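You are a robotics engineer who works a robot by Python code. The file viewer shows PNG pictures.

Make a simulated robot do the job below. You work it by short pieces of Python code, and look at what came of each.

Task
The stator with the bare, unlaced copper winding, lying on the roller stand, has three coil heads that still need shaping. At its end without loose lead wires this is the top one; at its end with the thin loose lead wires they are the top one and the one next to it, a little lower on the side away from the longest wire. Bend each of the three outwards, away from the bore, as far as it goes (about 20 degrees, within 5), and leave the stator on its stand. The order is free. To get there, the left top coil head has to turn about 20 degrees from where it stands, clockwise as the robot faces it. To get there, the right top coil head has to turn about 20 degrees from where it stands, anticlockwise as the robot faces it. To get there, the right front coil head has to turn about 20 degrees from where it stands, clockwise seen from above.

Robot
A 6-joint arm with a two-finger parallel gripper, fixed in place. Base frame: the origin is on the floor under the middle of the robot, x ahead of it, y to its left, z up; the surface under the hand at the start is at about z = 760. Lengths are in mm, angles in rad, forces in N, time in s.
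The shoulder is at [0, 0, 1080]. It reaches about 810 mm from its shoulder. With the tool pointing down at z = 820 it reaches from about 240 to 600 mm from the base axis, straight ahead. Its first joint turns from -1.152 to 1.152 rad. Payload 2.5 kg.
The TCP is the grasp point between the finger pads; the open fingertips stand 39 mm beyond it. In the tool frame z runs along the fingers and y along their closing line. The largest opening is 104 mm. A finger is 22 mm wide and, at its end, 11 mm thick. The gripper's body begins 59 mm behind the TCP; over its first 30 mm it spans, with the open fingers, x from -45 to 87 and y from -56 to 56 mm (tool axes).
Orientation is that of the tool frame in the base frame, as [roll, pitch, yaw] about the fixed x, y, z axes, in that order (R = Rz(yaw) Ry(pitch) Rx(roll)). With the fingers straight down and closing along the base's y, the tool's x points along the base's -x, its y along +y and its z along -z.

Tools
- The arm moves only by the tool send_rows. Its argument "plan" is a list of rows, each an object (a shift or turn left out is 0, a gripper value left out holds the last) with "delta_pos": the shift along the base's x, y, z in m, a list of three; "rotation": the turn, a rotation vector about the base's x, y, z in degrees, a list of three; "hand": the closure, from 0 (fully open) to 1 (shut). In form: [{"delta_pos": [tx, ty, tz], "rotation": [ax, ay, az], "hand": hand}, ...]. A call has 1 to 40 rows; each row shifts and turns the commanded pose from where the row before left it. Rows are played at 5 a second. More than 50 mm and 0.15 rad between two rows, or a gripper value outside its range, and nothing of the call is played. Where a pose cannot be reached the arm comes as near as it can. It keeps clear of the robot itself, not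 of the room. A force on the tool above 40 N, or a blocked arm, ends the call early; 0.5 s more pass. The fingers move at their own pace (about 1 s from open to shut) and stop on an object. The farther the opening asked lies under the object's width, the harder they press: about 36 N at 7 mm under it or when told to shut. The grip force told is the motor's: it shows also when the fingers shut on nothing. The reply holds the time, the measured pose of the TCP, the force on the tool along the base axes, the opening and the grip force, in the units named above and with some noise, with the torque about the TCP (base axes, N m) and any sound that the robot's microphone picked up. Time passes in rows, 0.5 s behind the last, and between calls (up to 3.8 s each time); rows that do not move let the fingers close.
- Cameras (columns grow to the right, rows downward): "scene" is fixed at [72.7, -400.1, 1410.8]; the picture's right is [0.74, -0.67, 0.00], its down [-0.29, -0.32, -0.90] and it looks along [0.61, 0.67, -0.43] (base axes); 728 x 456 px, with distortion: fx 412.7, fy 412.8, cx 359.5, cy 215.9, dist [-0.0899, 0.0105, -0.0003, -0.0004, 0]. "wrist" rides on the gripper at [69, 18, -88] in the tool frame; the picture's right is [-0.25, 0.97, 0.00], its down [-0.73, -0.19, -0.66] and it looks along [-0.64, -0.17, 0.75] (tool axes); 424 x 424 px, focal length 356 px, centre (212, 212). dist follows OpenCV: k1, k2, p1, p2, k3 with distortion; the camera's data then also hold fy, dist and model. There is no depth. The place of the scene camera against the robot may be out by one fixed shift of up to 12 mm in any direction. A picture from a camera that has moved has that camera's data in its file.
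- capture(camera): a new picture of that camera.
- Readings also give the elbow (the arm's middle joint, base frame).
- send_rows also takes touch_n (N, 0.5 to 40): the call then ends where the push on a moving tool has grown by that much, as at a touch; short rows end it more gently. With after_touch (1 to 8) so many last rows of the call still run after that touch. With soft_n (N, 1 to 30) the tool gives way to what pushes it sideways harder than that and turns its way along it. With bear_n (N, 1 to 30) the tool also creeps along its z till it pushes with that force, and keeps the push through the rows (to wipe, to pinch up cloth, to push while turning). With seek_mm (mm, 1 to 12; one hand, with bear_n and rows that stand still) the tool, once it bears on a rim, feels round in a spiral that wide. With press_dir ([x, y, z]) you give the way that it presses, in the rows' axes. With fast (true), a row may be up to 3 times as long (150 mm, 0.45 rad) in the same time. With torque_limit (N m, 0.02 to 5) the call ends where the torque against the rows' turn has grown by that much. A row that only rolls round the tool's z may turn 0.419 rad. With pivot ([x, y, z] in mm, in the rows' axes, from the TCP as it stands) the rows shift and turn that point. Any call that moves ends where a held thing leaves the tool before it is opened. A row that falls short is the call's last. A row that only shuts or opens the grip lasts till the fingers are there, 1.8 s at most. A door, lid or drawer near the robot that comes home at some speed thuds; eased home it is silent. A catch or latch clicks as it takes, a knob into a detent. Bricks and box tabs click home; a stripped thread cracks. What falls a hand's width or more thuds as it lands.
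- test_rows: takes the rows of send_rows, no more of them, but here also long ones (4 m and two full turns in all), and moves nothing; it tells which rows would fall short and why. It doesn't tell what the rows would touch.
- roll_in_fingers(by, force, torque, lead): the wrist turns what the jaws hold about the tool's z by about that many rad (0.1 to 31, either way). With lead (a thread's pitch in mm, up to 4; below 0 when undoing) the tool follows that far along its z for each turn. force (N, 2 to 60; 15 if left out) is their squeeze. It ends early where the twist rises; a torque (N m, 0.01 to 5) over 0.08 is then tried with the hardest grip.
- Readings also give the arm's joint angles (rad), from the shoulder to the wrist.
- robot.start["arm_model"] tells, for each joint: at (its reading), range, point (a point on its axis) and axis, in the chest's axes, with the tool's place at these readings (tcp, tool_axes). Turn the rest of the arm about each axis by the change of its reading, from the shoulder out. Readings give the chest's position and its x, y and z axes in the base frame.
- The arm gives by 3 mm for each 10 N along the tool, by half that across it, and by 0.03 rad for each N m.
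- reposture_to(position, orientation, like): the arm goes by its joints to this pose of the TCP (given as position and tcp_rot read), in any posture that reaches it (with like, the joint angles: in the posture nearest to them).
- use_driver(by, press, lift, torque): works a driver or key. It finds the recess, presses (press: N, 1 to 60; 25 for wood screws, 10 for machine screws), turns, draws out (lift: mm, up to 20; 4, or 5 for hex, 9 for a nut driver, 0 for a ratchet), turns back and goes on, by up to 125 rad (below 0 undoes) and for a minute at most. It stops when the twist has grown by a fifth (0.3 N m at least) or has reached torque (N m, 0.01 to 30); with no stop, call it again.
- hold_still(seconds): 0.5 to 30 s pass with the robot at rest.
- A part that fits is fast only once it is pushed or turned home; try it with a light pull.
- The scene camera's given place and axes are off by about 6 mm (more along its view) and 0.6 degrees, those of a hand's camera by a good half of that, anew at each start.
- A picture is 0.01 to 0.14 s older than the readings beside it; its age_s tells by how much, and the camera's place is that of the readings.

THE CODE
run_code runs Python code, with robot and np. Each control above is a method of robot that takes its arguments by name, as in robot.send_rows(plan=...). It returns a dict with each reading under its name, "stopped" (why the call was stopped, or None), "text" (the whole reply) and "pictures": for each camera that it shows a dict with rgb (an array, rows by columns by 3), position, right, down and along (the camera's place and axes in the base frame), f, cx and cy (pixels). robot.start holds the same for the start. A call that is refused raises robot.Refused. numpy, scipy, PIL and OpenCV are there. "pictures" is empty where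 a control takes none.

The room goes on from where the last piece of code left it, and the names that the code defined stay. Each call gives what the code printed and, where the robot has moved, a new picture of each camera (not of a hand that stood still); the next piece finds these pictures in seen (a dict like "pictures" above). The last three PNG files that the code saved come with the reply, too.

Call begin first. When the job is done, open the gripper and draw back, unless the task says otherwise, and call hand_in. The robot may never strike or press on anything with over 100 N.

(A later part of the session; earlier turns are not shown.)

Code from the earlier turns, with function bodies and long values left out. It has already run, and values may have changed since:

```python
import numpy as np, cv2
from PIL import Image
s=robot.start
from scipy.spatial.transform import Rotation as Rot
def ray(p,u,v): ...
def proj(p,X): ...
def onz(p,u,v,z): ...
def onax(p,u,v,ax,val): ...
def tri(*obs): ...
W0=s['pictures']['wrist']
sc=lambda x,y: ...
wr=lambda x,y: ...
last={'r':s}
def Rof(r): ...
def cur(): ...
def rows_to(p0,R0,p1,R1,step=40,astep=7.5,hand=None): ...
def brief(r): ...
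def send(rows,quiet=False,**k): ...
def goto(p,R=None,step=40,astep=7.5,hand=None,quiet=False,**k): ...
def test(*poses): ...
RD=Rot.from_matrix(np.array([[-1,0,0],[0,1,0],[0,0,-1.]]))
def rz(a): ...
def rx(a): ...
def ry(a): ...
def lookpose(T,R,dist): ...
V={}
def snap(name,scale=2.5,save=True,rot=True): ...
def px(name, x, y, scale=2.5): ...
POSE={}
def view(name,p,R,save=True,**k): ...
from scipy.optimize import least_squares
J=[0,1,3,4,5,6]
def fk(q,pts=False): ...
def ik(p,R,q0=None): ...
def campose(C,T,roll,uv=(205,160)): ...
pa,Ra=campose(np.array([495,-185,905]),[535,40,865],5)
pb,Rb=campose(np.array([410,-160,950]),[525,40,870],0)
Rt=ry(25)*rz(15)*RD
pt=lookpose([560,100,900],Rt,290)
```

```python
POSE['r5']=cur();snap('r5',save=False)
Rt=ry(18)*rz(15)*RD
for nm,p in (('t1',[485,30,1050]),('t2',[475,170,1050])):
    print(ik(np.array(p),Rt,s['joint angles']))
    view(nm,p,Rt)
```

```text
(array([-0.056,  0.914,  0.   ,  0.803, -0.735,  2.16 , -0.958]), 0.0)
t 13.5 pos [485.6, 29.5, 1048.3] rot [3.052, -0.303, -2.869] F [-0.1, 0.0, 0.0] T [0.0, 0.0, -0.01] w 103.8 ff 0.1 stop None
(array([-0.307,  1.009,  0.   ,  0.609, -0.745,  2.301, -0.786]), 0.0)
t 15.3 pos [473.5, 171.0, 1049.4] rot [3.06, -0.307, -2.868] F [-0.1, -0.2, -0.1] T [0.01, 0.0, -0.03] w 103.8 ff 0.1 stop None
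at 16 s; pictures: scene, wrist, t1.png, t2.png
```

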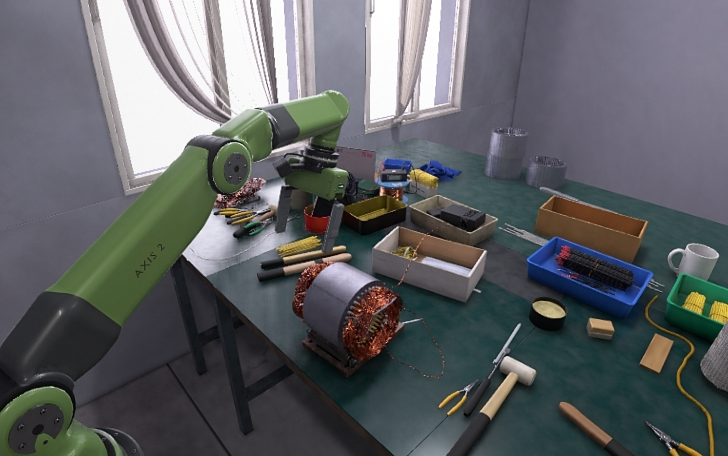

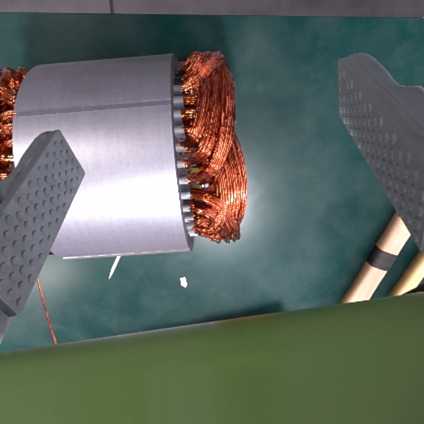

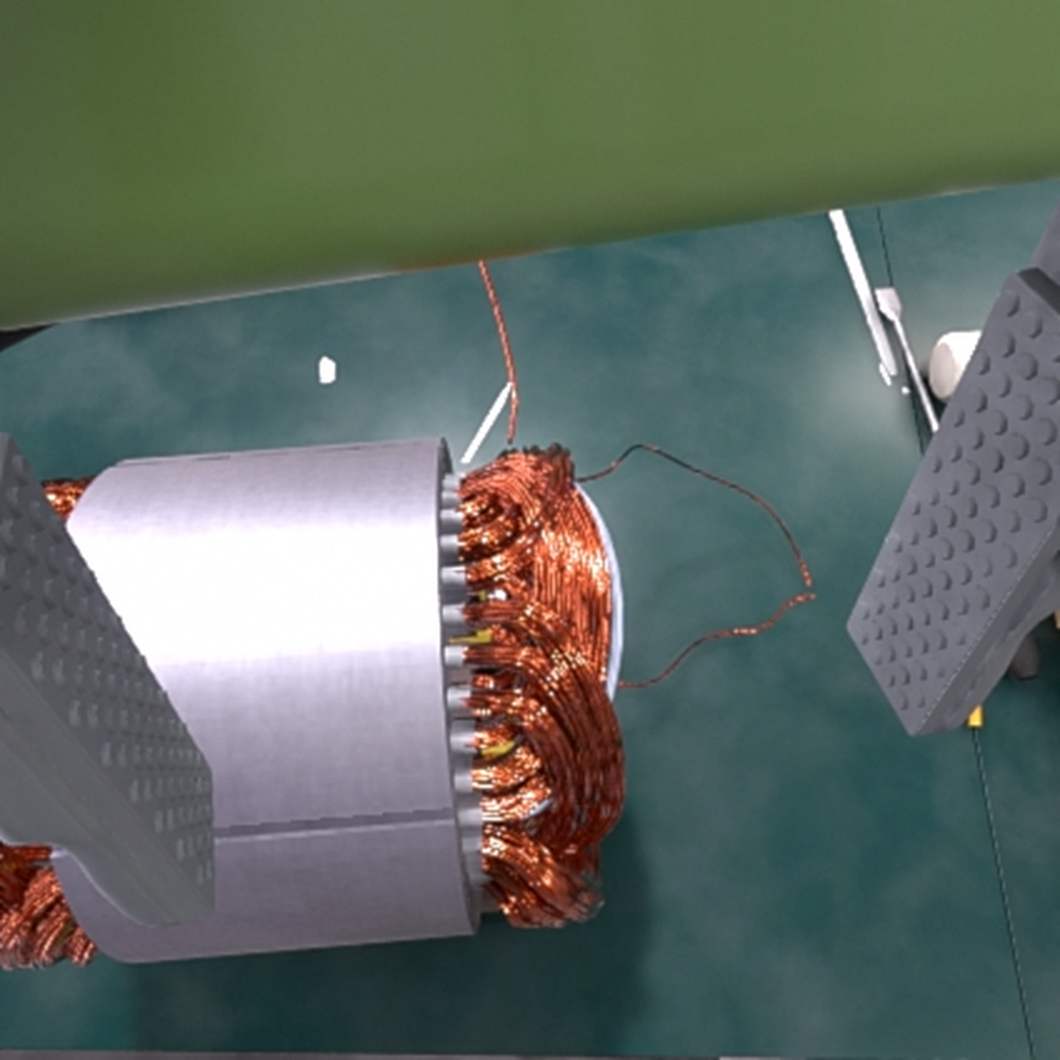

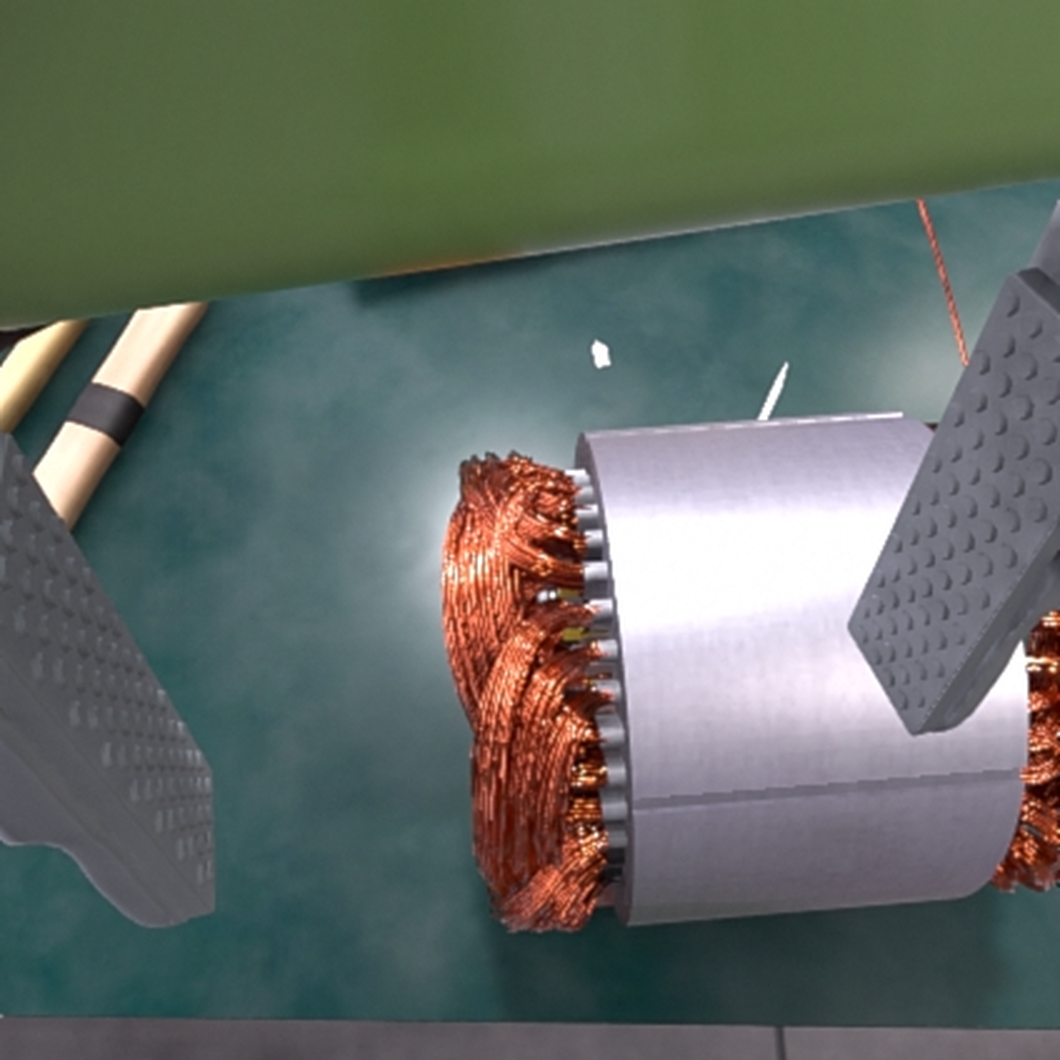

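```python
p,R=campose(np.array([470,370,980]),[515,170,880],15)
goto([470,270,1070],rz(-70)*RD)
view('l1',p,R)
p,R=campose(np.array([470,385,905]),[515,170,865],25)
view('l2',p,R)
p,R=campose(np.array([380,355,950]),[510,170,870],0)
view('l3',p,R)
```

```text
t 18.5 pos [469.0, 269.0, 1070.1] rot [-3.137, 0.003, 1.919] F [-0.3, -0.5, -0.4] T [-0.01, 0.01, -0.02] w 103.8 ff 0.0 stop None
t 19.9 pos [493.6, 266.3, 941.9] rot [3.009, 0.569, 1.848] F [0.1, 0.8, 0.1] T [0.01, 0.01, -0.01] w 103.8 ff 0.1 stop None
t 21.4 pos [488.5, 277.2, 895.7] rot [2.792, 0.842, 1.629] F [-0.4, 0.1, 0.1] T [-0.01, 0.0, -0.02] w 103.8 ff 0.0 stop None
t 23.7 pos [444.9, 268.0, 922.4] rot [-2.955, 0.638, 2.518] F [0.1, 0.5, 0.5] T [-0.02, 0.01, 0.0] w 103.8 ff 0.0 stop None
at 24 s; pictures: scene, wrist, l1.png, l2.png, l3.png
```

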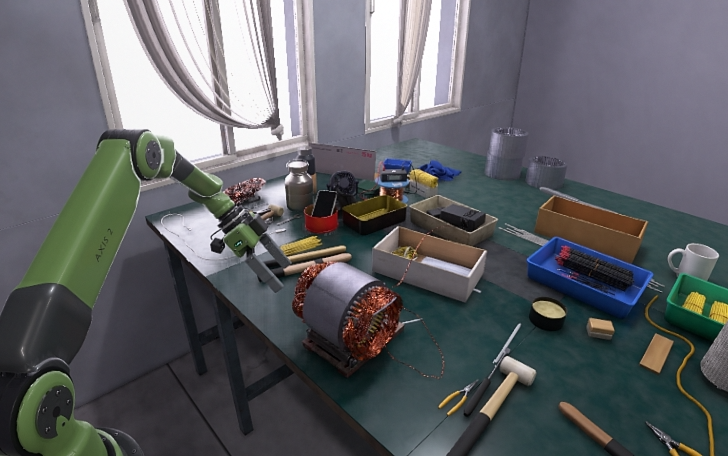

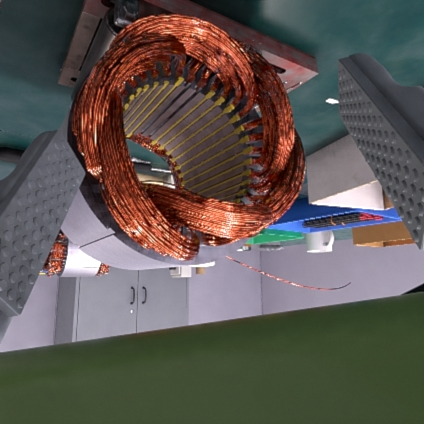

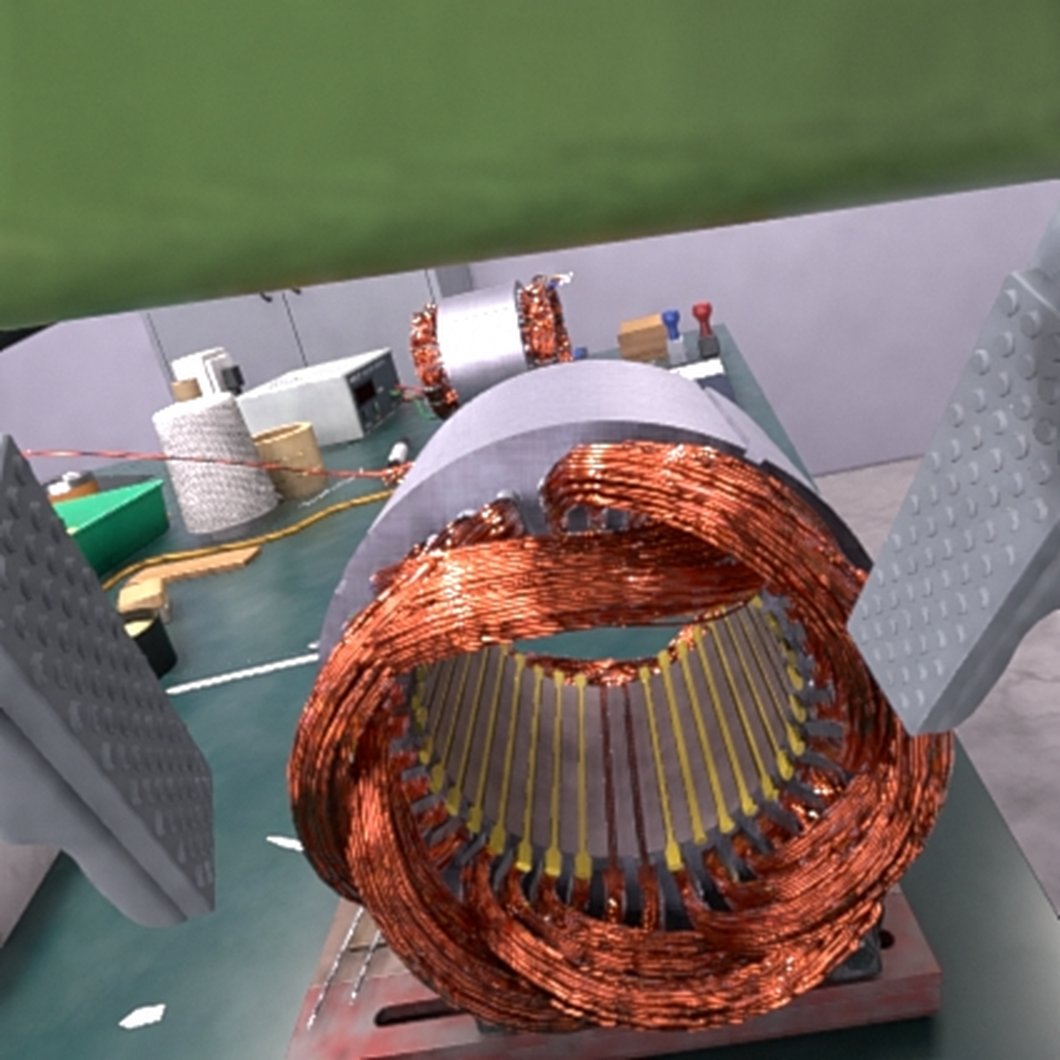

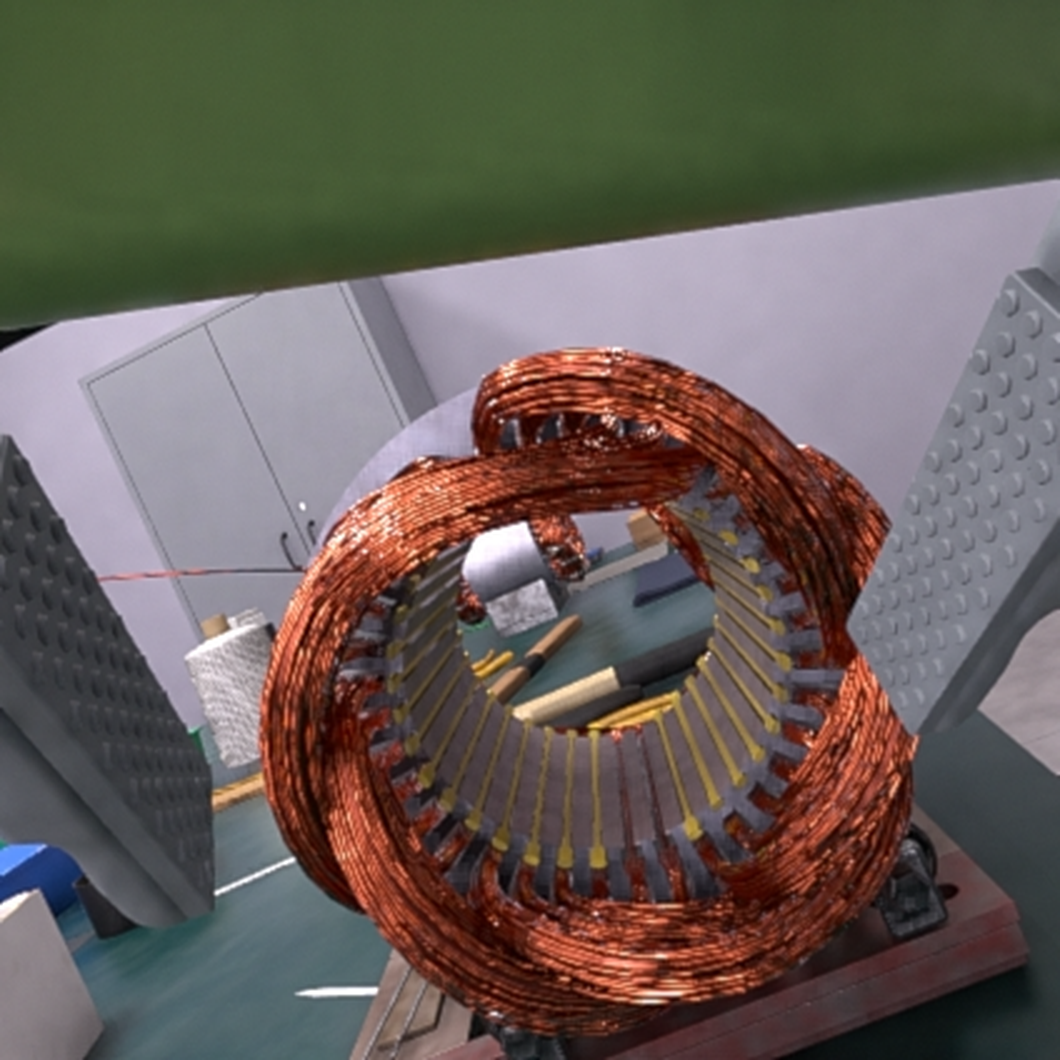

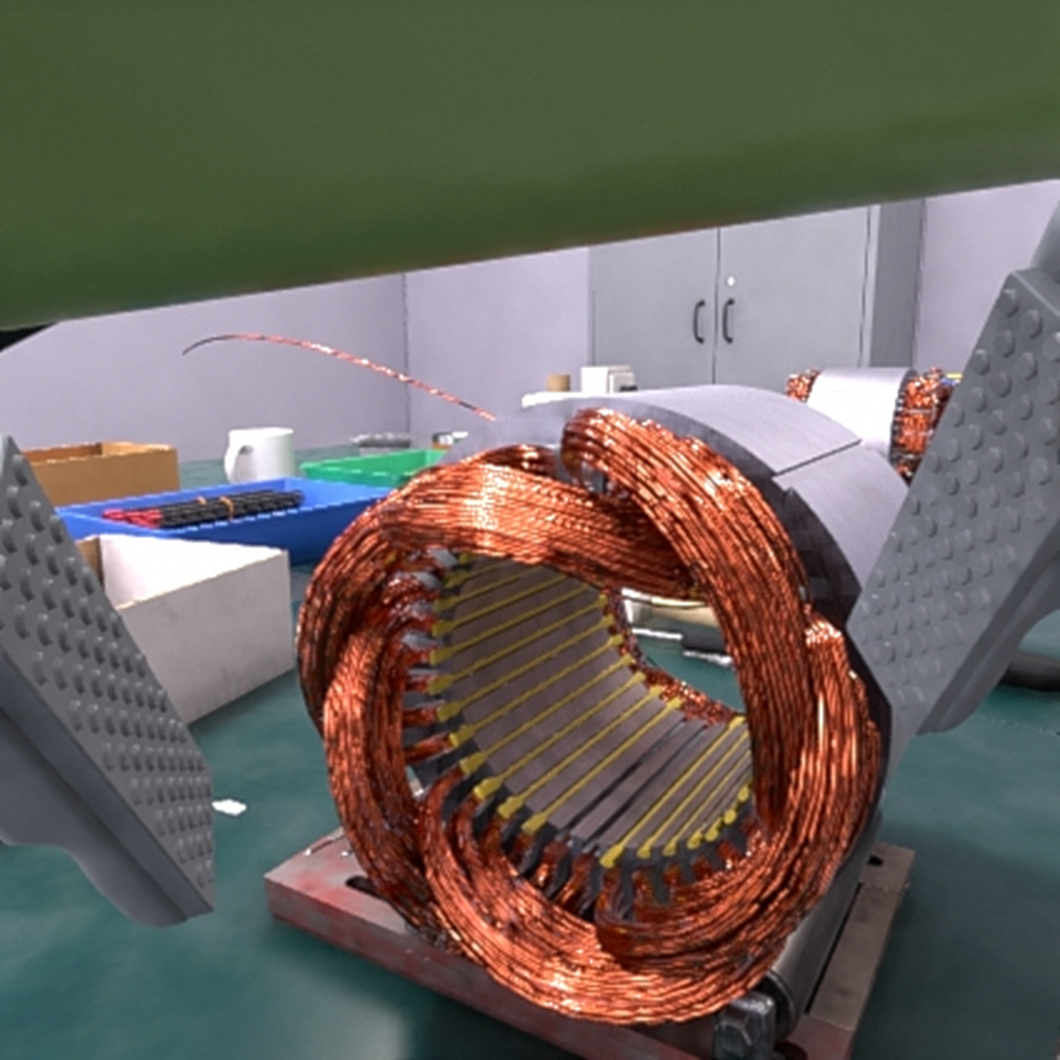

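```python
V['w0']=W0;POSE['w0']=(np.array(s['position']),Rof(s))
OBS={
'scrap':dict(r1=(906,745),r2=(925,828),r3=(951,836),t1=(327,370),t2=(600,353),l1=(143,1016),l3=(228,805)),
'stick':dict(r1=(970,907),r2=(1056,994),r4=(940,867),t1=(511,383),t2=(786,362),l1=(166,692)),
'bfr':dict(r1=(837,880),r2=(871,957),r3=(946,928),r4=(823,868)),
'bnr':dict(r1=(415,908),r2=(257,1022),l3=(914,850)),
'wire':dict(r1=(762,775),r2=(745,703),r3=(797,616),r4=(785,636)),
'paper':dict(r1=(733,715),r2=(702,603),r4=(748,543)),
'yR1':dict(r1=(557,820),r2=(470,865),r3=(505,862),r4=(510,857)),
'yR2':dict(r1=(617,808),r2=(554,850),r3=(596,836),r4=(582,823)),
'yL1':dict(l1=(584,873),l2=(598,865),l3=(531,828)),
'yL2':dict(l1=(673,866),l2=(693,835),l3=(607,864)),
'seamR':dict(r4=(354,473),t1=(452,810),t2=(1022,771),l3=(861,441)),
'seamL':dict(r4=(238,444),t2=(634,799),l3=(776,474),l1=(745,450)),
}
def corr(p,x):
    Rc=np.array([p['right'],p['down'],p['along']]).T
    R2=Rc@Rot.from_rotvec(x[3:6]).as_matrix()
    q=dict(p);q['position']=p['position']+Rc@x[:3];q['right'],q['down'],q['along']=R2.T
    q['f']=p['f']*(1+x[6])
    return q
names=list(OBS)
X0=np.array([tri(*[px(v,*uv) for v,uv in OBS[n].items()])[0] for n in names])
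def res(z,pr=False):
    x=z[:7];X=z[7:].reshape(-1,3);out=[]
    for n,Xi in zip(names,X):
        e=[]
        for v,uv in OBS[n].items():
            p,u,w=px(v,*uv);e.append(proj(corr(p,x),Xi)[0]-[u,w])
        if pr:print(n,Xi.round(1),np.round(e,1).tolist())
        out+=list(np.ravel(e))
    return np.r_[out,x[:3]/4,x[3:6]/0.008,x[6]/0.005]
o=least_squares(res,np.r_[np.zeros(7),X0.ravel()],loss='soft_l1')
HE=o.x[:7];print(HE.round(4));res(o.x,True);
```

```text
[ 7.6401e+00  7.5592e+00  3.4366e+00  2.0000e-03 -7.0000e-04 -3.9000e-03
 -2.3000e-03]
scrap [707.3 144.1 761.7] [[-0.1, -0.4], [0.9, -0.3], [-1.1, 2.4], [0.2, 0.5], [0.5, 0.1], [-0.4, 0.1], [-0.2, -0.8]]
stick [702.4  47.1 762.7] [[0.0, 0.1], [0.4, -0.4], [-0.2, 2.6], [-1.2, 2.6], [-0.0, 0.3], [-39.0, -56.5]]
bfr [641.2  51.5 775.3] [[-0.4, -0.1], [0.9, -1.4], [-1.0, 0.4], [1.1, 0.7]]
bnr [451.4  34.6 777.9] [[1.0, 0.1], [0.0, -0.1], [0.6, 0.1]]
wire [586.7  23.  877.6] [[-1.2, -0.5], [-0.8, -2.9], [1.1, 1.7], [1.1, 0.1]]
paper [573.7  25.2 905.9] [[-2.2, -0.3], [0.6, -0.8], [0.4, 1.2]]
yR1 [513.5  51.7 814.7] [[0.1, -0.6], [0.2, -0.8], [-1.9, 0.7], [2.6, 0.3]]
yR2 [539.6  56.4 816.1] [[-0.0, -1.1], [0.1, -0.3], [-1.0, 0.5], [3.4, 0.2]]
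yL1 [530.6 162.  817.8] [[0.2, -0.2], [0.7, 0.8], [-0.4, -1.6]]
yL2 [505.2 161.1 816. ] [[-0.4, -0.3], [1.4, 0.2], [-0.4, -0.3]]
seamR [474.   55.8 926.5] [[0.5, 1.0], [-0.7, -0.4], [0.3, 0.8], [0.2, -1.3]]
seamL [465.9 152.7 927.8] [[-1.0, 3.5], [-0.1, 0.3], [-0.1, -0.2], [-1.0, -0.4]]
at 24 s; pictures: none, as the robot has not moved
```

```python
del OBS['stick']['l1']
o=least_squares(res,np.r_[np.zeros(7),X0.ravel()],loss='soft_l1')
HE=o.x[:7];print(HE.round(4));res(o.x,True);
def torot(uv,scale=2.5): return 424*scale-.5-(np.array(uv)+.5)*scale
p,R=POSE['l3']
for x in (np.zeros(7),HE):
    print([torot(proj(corr(V['l3'],x),p+R.apply([a,b,39]))[0]).round().tolist() for b in (52,-52) for a in (11,-11)])
```

```text
[ 7.4208e+00  7.4627e+00  3.2359e+00  1.8000e-03  2.0000e-04 -2.4000e-03
 -1.8000e-03]
scrap [707.3 144.2 761.7] [[-0.5, -0.2], [0.6, -0.0], [-1.4, 2.6], [0.2, 0.4], [0.5, 0.1], [-0.8, -0.1], [-0.4, -1.0]]
stick [702.4  47.6 761.1] [[0.1, -0.1], [0.6, -1.3], [0.1, 1.6], [-0.9, 2.0], [0.6, -0.2]]
bfr [640.8  51.4 775.2] [[-0.5, -0.1], [1.0, -1.3], [-1.0, 0.4], [1.0, 0.6]]
bnr [451.2  34.7 777.8] [[0.7, 0.1], [-0.2, -0.1], [0.2, 0.1]]
wire [586.6  22.9 877.5] [[-1.4, -0.5], [-0.8, -2.9], [1.2, 1.7], [1.1, 0.1]]
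paper [573.7  25.2 905.7] [[-2.3, -0.2], [0.6, -0.9], [0.4, 1.2]]
yR1 [513.3  51.7 814.6] [[0.0, -0.6], [0.2, -0.8], [-1.8, 0.7], [2.6, 0.3]]
yR2 [539.4  56.4 816. ] [[-0.1, -1.1], [0.1, -0.3], [-1.0, 0.5], [3.4, 0.2]]
yL1 [530.8 162.1 817.8] [[0.2, -0.2], [0.8, 0.8], [-0.4, -1.5]]
yL2 [505.3 161.2 815.9] [[-0.5, -0.3], [1.4, 0.1], [-0.4, -0.2]]
seamR [473.9  55.8 926.4] [[0.6, 0.9], [-0.7, -0.4], [0.3, 1.1], [0.1, -1.2]]
seamL [465.8 152.8 927.6] [[-0.9, 3.3], [-0.1, 0.3], [-0.1, -0.2], [-1.1, -0.4]]
[[192.0, 878.0], [190.0, 740.0], [863.0, 712.0], [801.0, 604.0]]
[[237.0, 939.0], [231.0, 791.0], [917.0, 763.0], [850.0, 648.0]]
at 24 s; pictures: none, as the robot has not moved
```

```python
FT=[((11,1),(214,910)),((-11,1),(212,770)),((11,-1),(914,735)),((-11,-1),(848,627))]
def res2(z):
    x=z[:7];out=list(res(z[:-2]))
    p,R=POSE['l3']
    for (a,b),uv in FT:
        out+=list((torot(proj(corr(V['l3'],x),p+R.apply([a*z[-2],b*z[-1],39]))[0])-uv)/2.5*0.6)
    return np.r_[out,(z[-2]-1)/.1,(z[-1]-53)/1.5]
o=least_squares(res2,np.r_[o.x,1,53],loss='soft_l1');HE=o.x[:7];print(HE.round(4),o.x[-2:]);res(o.x[:-2],True)
def cp(name,x,y):
    p,u,v=px(name,x,y);return corr(p,HE),u,v
RE={'r1':[(470,598),(520,575),(590,568),(660,580),(720,615),(400,670)],'r2':[(240,610),(275,545),(400,455),(480,437),(560,445),(640,480)],
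 'r3':[(235,575),(270,510),(400,405),(500,386),(600,405)],'r4':[(240,680),(265,590),(420,425),(520,400),(590,412)],'t1':[(437,600),(443,700),(440,480)]}
LE={'l1':[(330,610),(400,500),(500,435),(600,421),(700,430)],'l2':[(340,510),(400,435),(460,392)],'t2':[(617,600),(625,700),(600,480)],'l3':[(700,425),(620,398)]}
def frame(g):
    a=np.array([-np.sin(g[3]),np.cos(g[3]),0]);u=np.array([np.cos(g[3]),np.sin(g[3]),0]);return g[:3],u,a,np.array([0,0,1.])
def cres(g):
    c,u,a,w=frame(g);out=[]
    for D,sg in ((RE,-1),(LE,1)):
        cc=c+a*sg*g[5]
        for n,L in D.items():
            th=np.radians(np.arange(0,360,.25));P=cc+g[4]*(np.outer(np.cos(th),u)+np.outer(np.sin(th),w))
            uv=torot(proj(corr(V[n],HE),P))
            for q_ in L: out.append(np.min(np.linalg.norm(uv-q_,axis=1))/2.5)
    return np.array(out)
oo=least_squares(cres,[525,108,868,.085,82,49],loss='soft_l1',diff_step=1e-4,x_scale=[1,1,1,.01,1,1]);G=oo.x;print(G.round(3),oo.fun.round(1))
```

```text
[ 5.1205e+00  3.2610e+00  1.9283e+00 -5.5000e-03  5.7000e-03 -1.3000e-03
 -2.0000e-03] [ 0.97480086 53.71586963]
scrap [707.7 144.9 759.8] [[-0.8, -0.2], [0.6, 0.1], [-1.5, 2.7], [-0.2, 0.0], [1.2, -0.1], [-0.8, 0.1], [-0.2, -1.2]]
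stick [702.5  47.4 759.4] [[-0.2, -0.3], [0.8, -0.9], [0.0, 1.6], [-1.2, 1.7], [0.9, -0.3]]
bfr [641.4  51.6 772.7] [[-0.8, -0.2], [1.2, -1.2], [-0.9, 0.5], [1.3, 0.5]]
bnr [451.3  34.2 775.4] [[0.4, -0.3], [0.2, 0.2], [0.7, -0.0]]
wire [587.7  22.6 874.7] [[-1.7, -0.6], [-0.7, -2.7], [1.0, 1.9], [1.3, 0.1]]
paper [574.9  24.7 903.1] [[-2.8, -0.3], [0.5, -0.8], [0.4, 1.1]]
yR1 [513.8  52.  811.6] [[-0.3, -0.7], [0.4, -0.8], [-1.5, 0.5], [3.4, 0.4]]
yR2 [540.   56.6 813.2] [[-0.5, -1.2], [0.3, -0.3], [-0.8, 0.4], [3.9, 0.3]]
yL1 [531.  161.1 814.1] [[0.4, 0.2], [0.1, 0.6], [-0.0, -2.0]]
yL2 [505.2 160.2 812.3] [[-0.3, 0.3], [0.6, 0.1], [0.0, -0.6]]
seamR [472.   54.4 924.3] [[4.2, 1.0], [-1.7, 0.6], [0.8, 1.8], [-1.4, -1.2]]
seamL [464.7 151.4 924.5] [[-0.0, 1.4], [-0.1, 2.4], [-0.2, -0.8], [-1.2, 0.0]]
[5.17288e+02 1.07577e+02 8.64081e+02 8.00000e-02 7.75220e+01 4.85720e+01] [0.2 0.9 0.6 1.9 3.7 1.4 0.9 0.2 0.3 1.2 1.2 1.4 1.5 0.6 0.4 1.1 1.4 0.2
 0.9 2.3 1.7 0.8 0.9 0.5 0.8 0.9 0.7 2.2 0.1 1.3 2.3 1.  0.6 0.3 0.7 0.1
 0.6 1.7]
at 24 s; pictures: none, as the robot has not moved
```

```python
from PIL import ImageDraw
SC,SU,SA,SW=frame(G)
SM=np.array([SU,SA,SW]).T
def W(u,a,w): return SC+SM@np.array([u,a,w],float)
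def St(P): return (np.array(P)-SC)@SM
def rect(name,plane,val,r0,r1,k=5,grid=10):
    # plane 'a': axes u(right), w(up);  'w': axes a(right), u(up); 'u': a(right), w(up)
    xs=np.arange(r0[0],r0[1],np.sign(r0[1]-r0[0])/k);ys=np.arange(r1[1],r1[0],-1/k)
    X,Y=np.meshgrid(xs,ys);Z=np.full_like(X,val)
    P={'a':(X,Z,Y),'w':(Y,X,Z),'u':(Z,X,Y)}[plane]
    P=np.stack(P,-1).reshape(-1,3)@SM.T+SC
    uv=proj(corr(V[name],HE),P).reshape(X.shape+(2,)).astype(np.float32)
    im=Image.fromarray(cv2.remap(V[name]['rgb'],uv[...,0],uv[...,1],cv2.INTER_CUBIC));d=ImageDraw.Draw(im,'RGBA')
    if grid:
      for g in range(-200,201,grid):
        i=(g-r0[0])*k*np.sign(r0[1]-r0[0])
        if 0<=i<im.width: d.line([(i,0),(i,im.height)],fill=(0,255,255,110 if g%50 else 220));d.text((i+2,2),str(g),fill=(255,255,0,255))
        j=(r1[1]-g)*k
        if 0<=j<im.height: d.line([(0,j),(im.width,j)],fill=(0,255,255,110 if g%50 else 220));d.text((2,j+1),str(g),fill=(255,255,0,255))
    return im
def hcat(ims,fn):
    o=Image.new('RGB',(sum(i.width for i in ims),max(i.height for i in ims)));x=0
    for i in ims:o.paste(i,(x,0));x+=i.width
    o.save(fn)
hcat([rect('r2','a',-85,(-90,90),(-90,90),4),rect('r3','a',-85,(-90,90),(-90,90),4)],'a.png')
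hcat([rect('l1','a',85,(-90,90),(-90,90),4),rect('l2','a',85,(-90,90),(-90,90),4)],'b.png')
hcat([rect('t2','w',40,(110,30),(-90,90),5),rect('t1','w',40,(-30,-110),(-90,90),5)],'c.png')
```

```text
at 24 s; pictures: a.png, b.png, c.png
```

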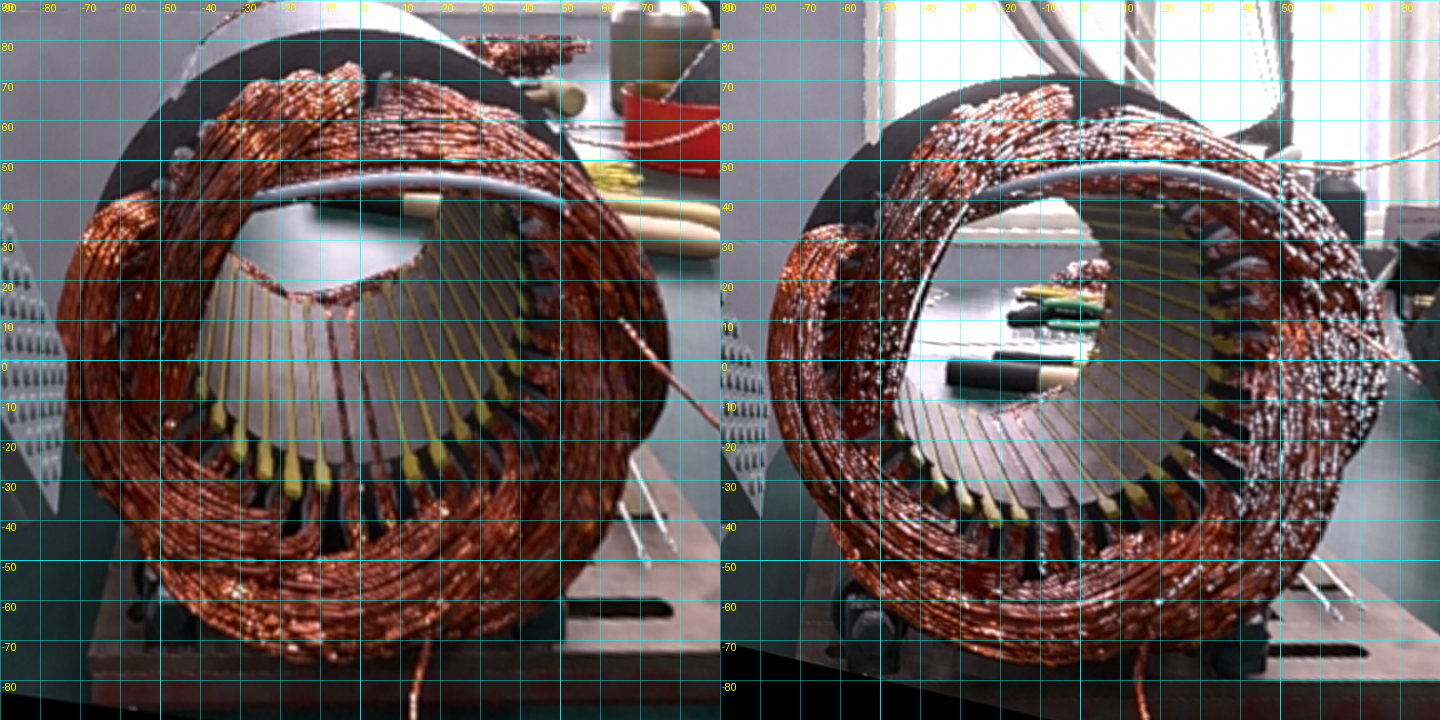

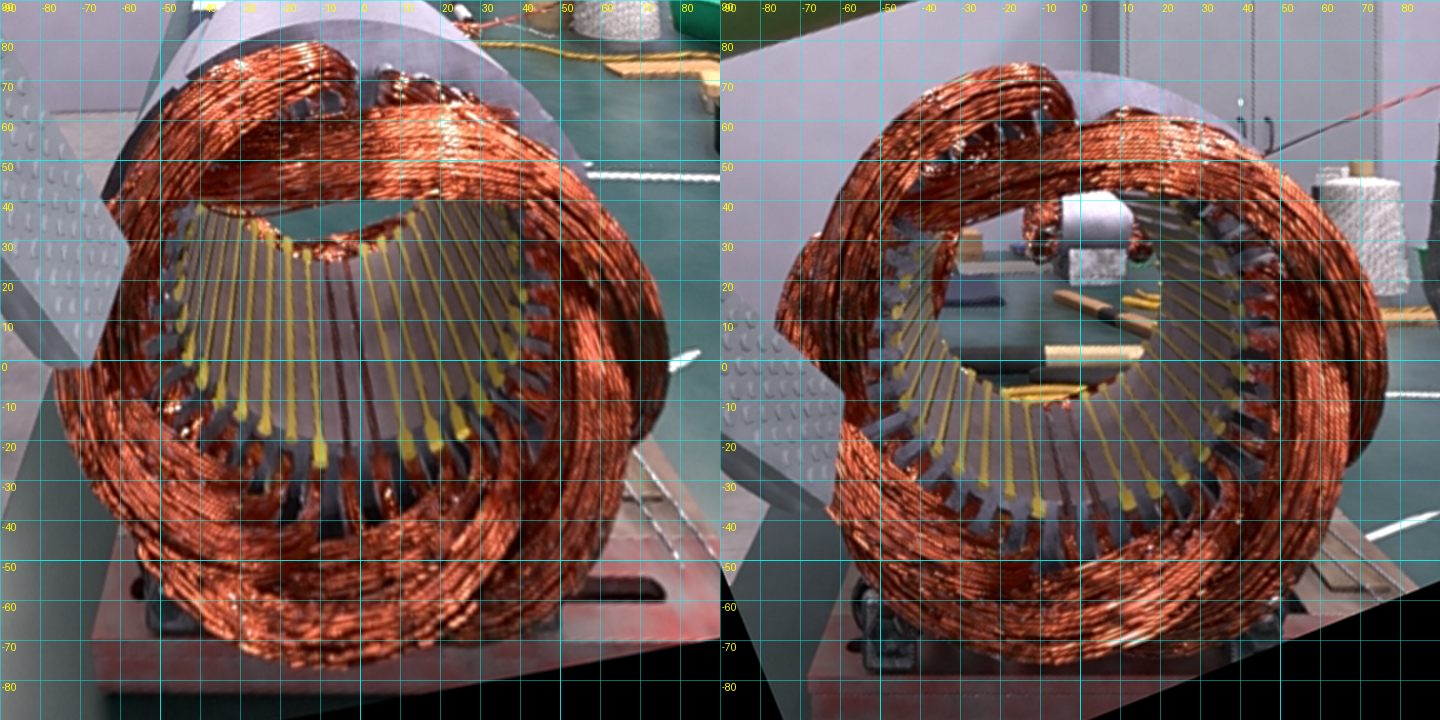

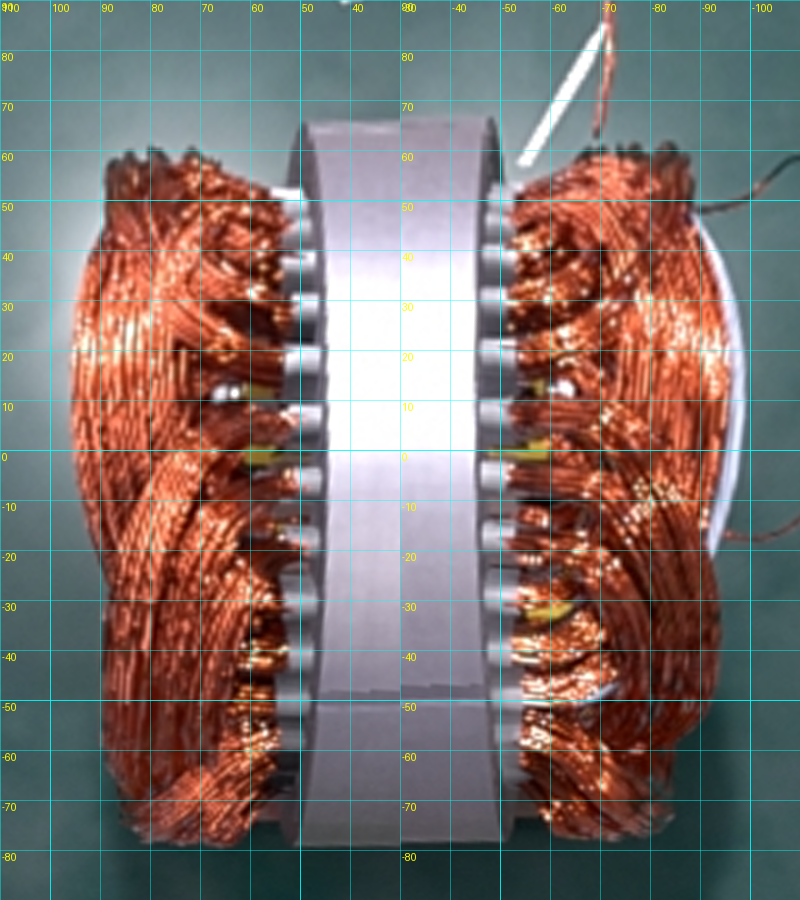

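```python
def toolR(side,yaw,pitch,roll):
    # side +1: left end (tool points along -a). yaw: toward +u. pitch: downward. roll 0: camera on top; 90: camera toward the robot
    z=(-side*SA*np.cos(np.radians(yaw))+SU*np.sin(np.radians(yaw)))*np.cos(np.radians(pitch))-SW*np.sin(np.radians(pitch))
    up=SW-z*(z@SW);up/=np.linalg.norm(up)
    h=np.cross(z,up); h=h if h@SU<0 else -h
    x=up*np.cos(np.radians(roll))+h*np.sin(np.radians(roll))
    return Rot.from_matrix(np.array([x,np.cross(z,x),z]).T)
def ikm(p,R,seeds):
    out=[]
    for q0 in seeds:
        q,e=ik(p,R,q0)
        if e<0.5 and not any(np.abs(q-o).max()<.05 for o in out):out.append(q)
    return out
seedsL=[[-.8,1.3,0,.9,a,b,c] for a,b in((-1.5,1.6),(1.5,-1.6),(2.5,-1.8)) for c in (-2,0,2)]
for yaw in (10,20,30):
  for pitch in (0,12):
    for roll in (0,90,180,270):
        R=toolR(1,yaw,pitch,roll);p=W(10,75,28)-R.apply([0,0,39])-R.apply([0,0,30])
        print(yaw,pitch,roll,[q[J].round(2).tolist() for q in ikm(p,R,seedsL)])
```

```text
10 0 0 []
10 0 90 []
10 0 180 []
10 0 270 []
10 12 0 []
10 12 90 []
10 12 180 []
10 12 270 []
20 0 0 []
20 0 90 []
20 0 180 []
20 0 270 []
20 12 0 []
20 12 90 []
20 12 180 []
20 12 270 []
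30 0 0 [[-0.85, 1.58, 0.73, -2.17, 2.18, -1.59]]
30 0 90 [[-0.85, 1.58, 0.73, -2.17, 2.18, -0.02], [-0.85, 1.58, 0.73, 2.5, -2.18, -1.63]]
30 0 180 [[-0.85, 1.58, 0.73, -2.17, 2.18, 1.55], [-0.85, 1.58, 0.73, 2.5, -2.18, -0.06]]
30 0 270 [[-0.85, 1.58, 0.73, 2.5, -2.18, 1.51]]
30 12 0 [[-0.84, 1.4, 0.92, -1.9, 1.95, -1.44], [-0.84, 1.4, 0.91, 2.52, -1.95, 2.98]]
30 12 90 [[-0.84, 1.4, 0.92, -1.9, 1.95, 0.13], [-0.84, 1.4, 0.91, 2.52, -1.95, -1.74]]
30 12 180 [[-0.84, 1.4, 0.92, -1.9, 1.95, 1.7], [-0.84, 1.4, 0.92, 2.52, -1.95, -0.17]]
30 12 270 [[-0.84, 1.4, 0.92, 2.52, -1.95, 1.4]]
at 24 s; pictures: none, as the robot has not moved
```

```python
def tcp_for(tip,R): return np.array(tip)-R.apply([0,0,39])
def tipnow():
    p,R=cur();return p+R.apply([0,0,39])
RL=toolR(1,33,6,90)
zL=RL.apply([0,0,1])
pre=tcp_for(W(18,76,20),RL)-zL*65
print(pre,ik(pre,RL,[-.85,1.5,0,.8,-2,2,0]),ik(tcp_for(W(18,76,50),RL),RL,[-.85,1.5,0,.8,-2,2,0]))
test((pre,RL),(tcp_for(W(18,76,20),RL),RL),(tcp_for(W(22,76,50),RL),RL))
```

```text
[466.02993793 266.72306623 894.95189655] (array([-0.906,  1.494,  0.   ,  0.819, -2.025,  2.073,  0.067]), 0.0) (array([-0.789,  1.383,  0.   ,  0.992, -2.03 ,  1.934,  0.185]), 0.0)
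every row is in reach
at 24 s; pictures: scene, wrist
```

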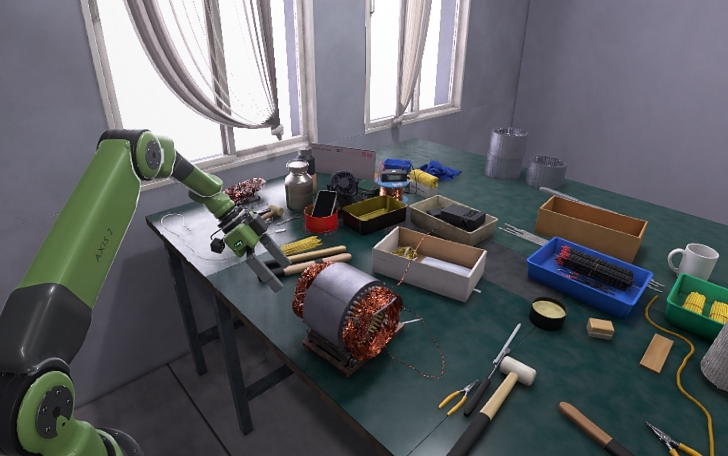

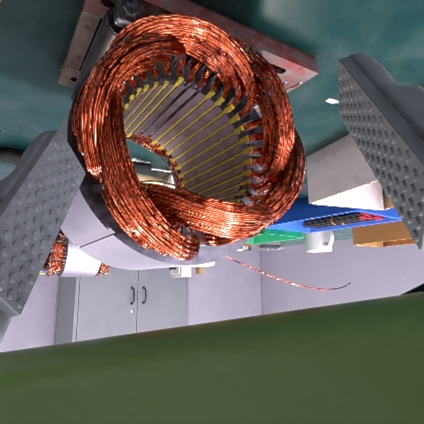

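```python
send([{'hand':1.0}])
goto(pre,RL,step=25,astep=5)
def snap2(name,ang=None,scale=2.5):
    r=robot.hold_still(seconds=0.5);last['r']=r;POSE[name]=cur()
    p=snap(name,save=False)
    # turn the picture so that up is up
    if ang is None:
        ang=np.degrees(np.arctan2(p['right'][2],-p['down'][2]));ang=90*round(ang/90)
    Image.fromarray(p['rgb']).resize((1060,1060),Image.LANCZOS).rotate(ang).save(name+'.png')
    print(name,'tip',St(tipnow()).round(1),'F',r['wrist_force'],'T',r['ft_torque'],'w',r['width'])
    return p
snap2('L0');print(last['r']['joint angles'])
```

```text
t 25.3 pos [444.9, 268.0, 922.6] rot [-2.956, 0.636, 2.514] F [0.5, 0.7, 0.5] T [0.02, -0.01, -0.02] w 0.0 ff 17.1 stop None
t 29.4 pos [466.5, 265.9, 895.4] rot [-1.679, -0.006, -2.486] F [-0.5, -0.4, 0.1] T [-0.02, 0.02, 0.01] w 0.0 ff 35.1 stop None
L0 tip [-17.1 129.   26.9] F [0.4, 0.0, -0.3] T [-0.02, -0.03, -0.02] w 0.0
[-0.901, 1.487, 0.0, 0.826, -2.023, 2.066, 0.065]
at 30 s; pictures: scene, wrist, L0.png
```

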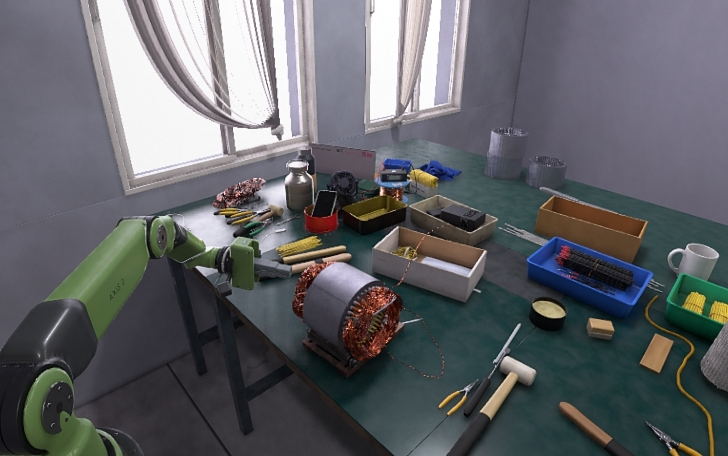

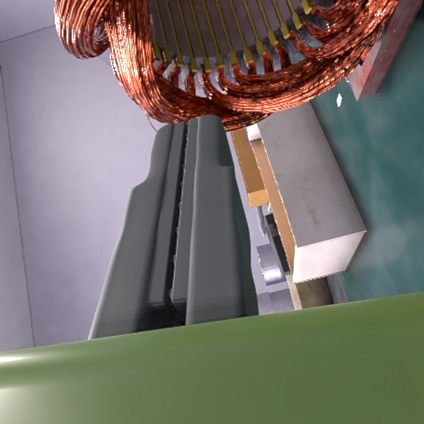

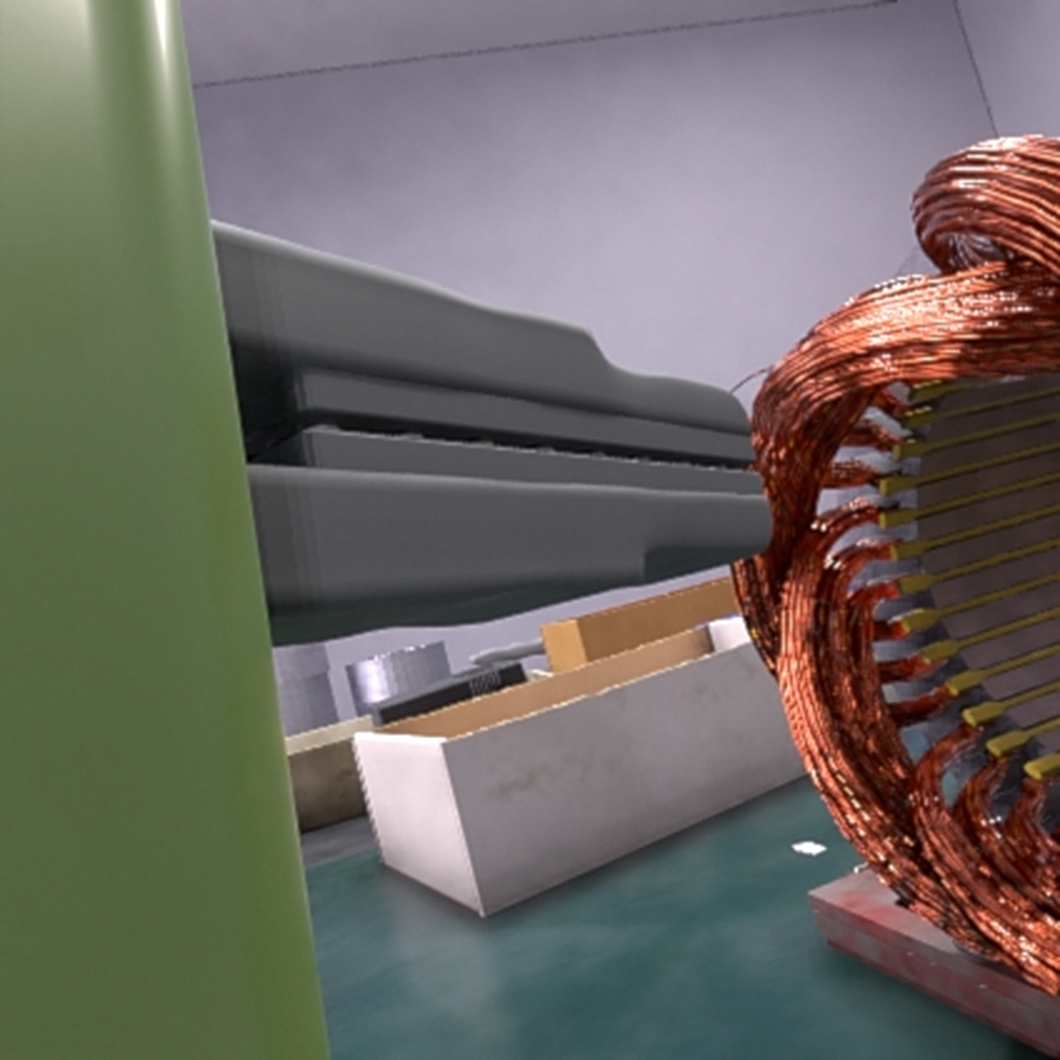

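```python
r=goto(tcp_for(W(17,79,18),RL),RL,step=5,touch_n=4)
snap2('L1');
```

```text
t 33.0 pos [505.5, 219.6, 887.3] rot [-1.679, 0.005, -2.488] F [0.2, 0.1, -0.7] T [-0.01, 0.0, 0.03] w 0.0 ff 35.3 stop None
L1 tip [17.9 80.4 19.1] F [0.6, 0.2, -0.2] T [-0.03, -0.01, -0.02] w 0.0
at 33 s; pictures: scene, wrist, L1.png
```

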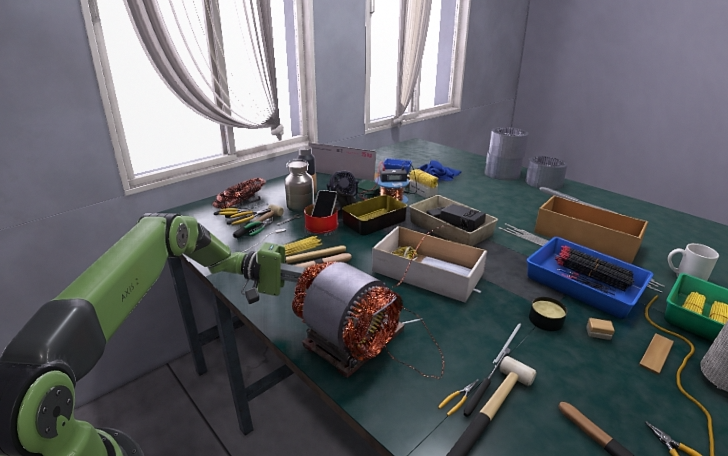

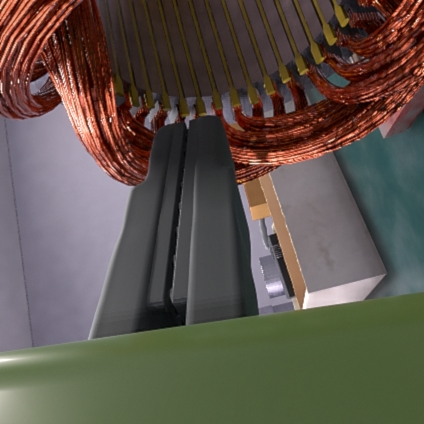

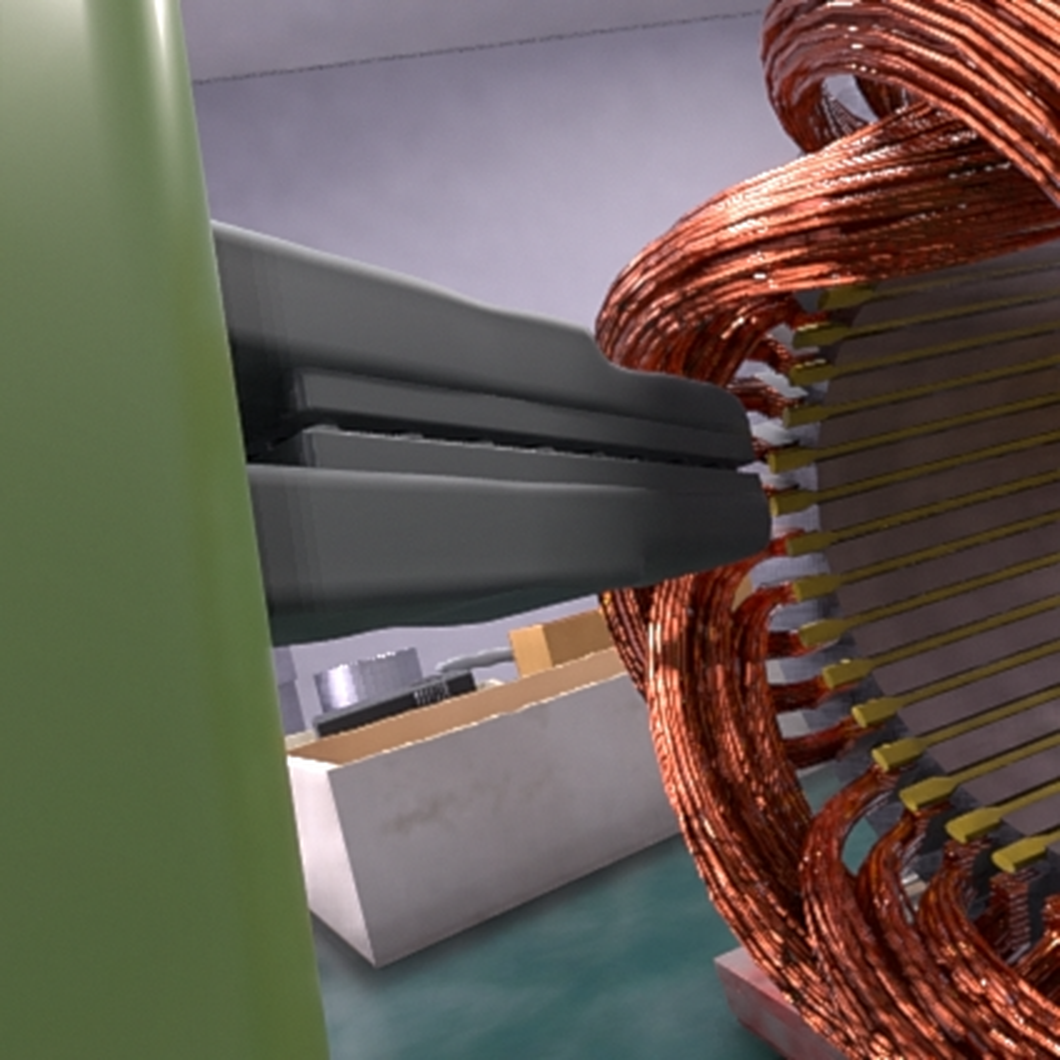

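```python
LOG=[]
def push(d_st,n,fmax=25,stepmm=2):
    d=SM@np.array(d_st,float);d/=np.linalg.norm(d)
    for i in range(n):
        r=send([{'delta_pos':(d*stepmm/2000).tolist()}]*2+[{}]*3,quiet=True)
        F=np.array(r['wrist_force'])@SM;t=St(tipnow())
        LOG.append((t,F))
        snd=[l for l in r['text'].split('\n') if 'sound' in l.lower() or 'heard' in l.lower()]
        print(i,'tip',t.round(1),'F',F.round(1),'T',r['ft_torque'],'w',r['width'],r['stopped'],snd)
        if r['stopped'] or np.linalg.norm(F)>fmax:break
push([.2,0,1],9,fmax=20)
snap2('L2');
```

```text
0 tip [17.  79.9 20.7] F [0.7 0.8 0.6] T [-0.01, -0.02, -0.04] w 0.0 None []
1 tip [17.5 78.4 21.8] F [-0.1  0.6  0. ] T [0.0, 0.01, 0.01] w 0.0 None []
2 tip [18.5 79.2 25.5] F [-0.1 -0.2  0.5] T [0.02, 0.02, 0.0] w 0.0 None []
3 tip [18.2 77.6 25.8] F [ 0.3 -0.9  0.1] T [-0.03, -0.01, 0.0] w 0.0 None []
4 tip [20.  79.2 28. ] F [0.4 0.1 0.4] T [0.0, 0.02, 0.03] w 0.0 None []
5 tip [19.1 79.6 30.7] F [-0.8  0.1  0. ] T [0.0, 0.0, -0.03] w 0.0 None []
6 tip [19.  79.5 31. ] F [-2.1 -0.7 -6.4] T [0.16, 0.03, -0.04] w 0.0 None []
7 tip [19.6 78.3 32.1] F [-2.7  0.9 -9.2] T [0.15, 0.01, -0.05] w 0.0 None []
8 tip [19.6 78.4 32.4] F [  0.1   2.8 -14.4] T [0.32, 0.07, -0.01] w 0.0 None []
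L2 tip [19.6 78.4 32.4] F [-0.8, 3.0, -14.7] T [0.32, 0.1, 0.01] w 0.0
at 44 s; pictures: scene, wrist, L2.png
```

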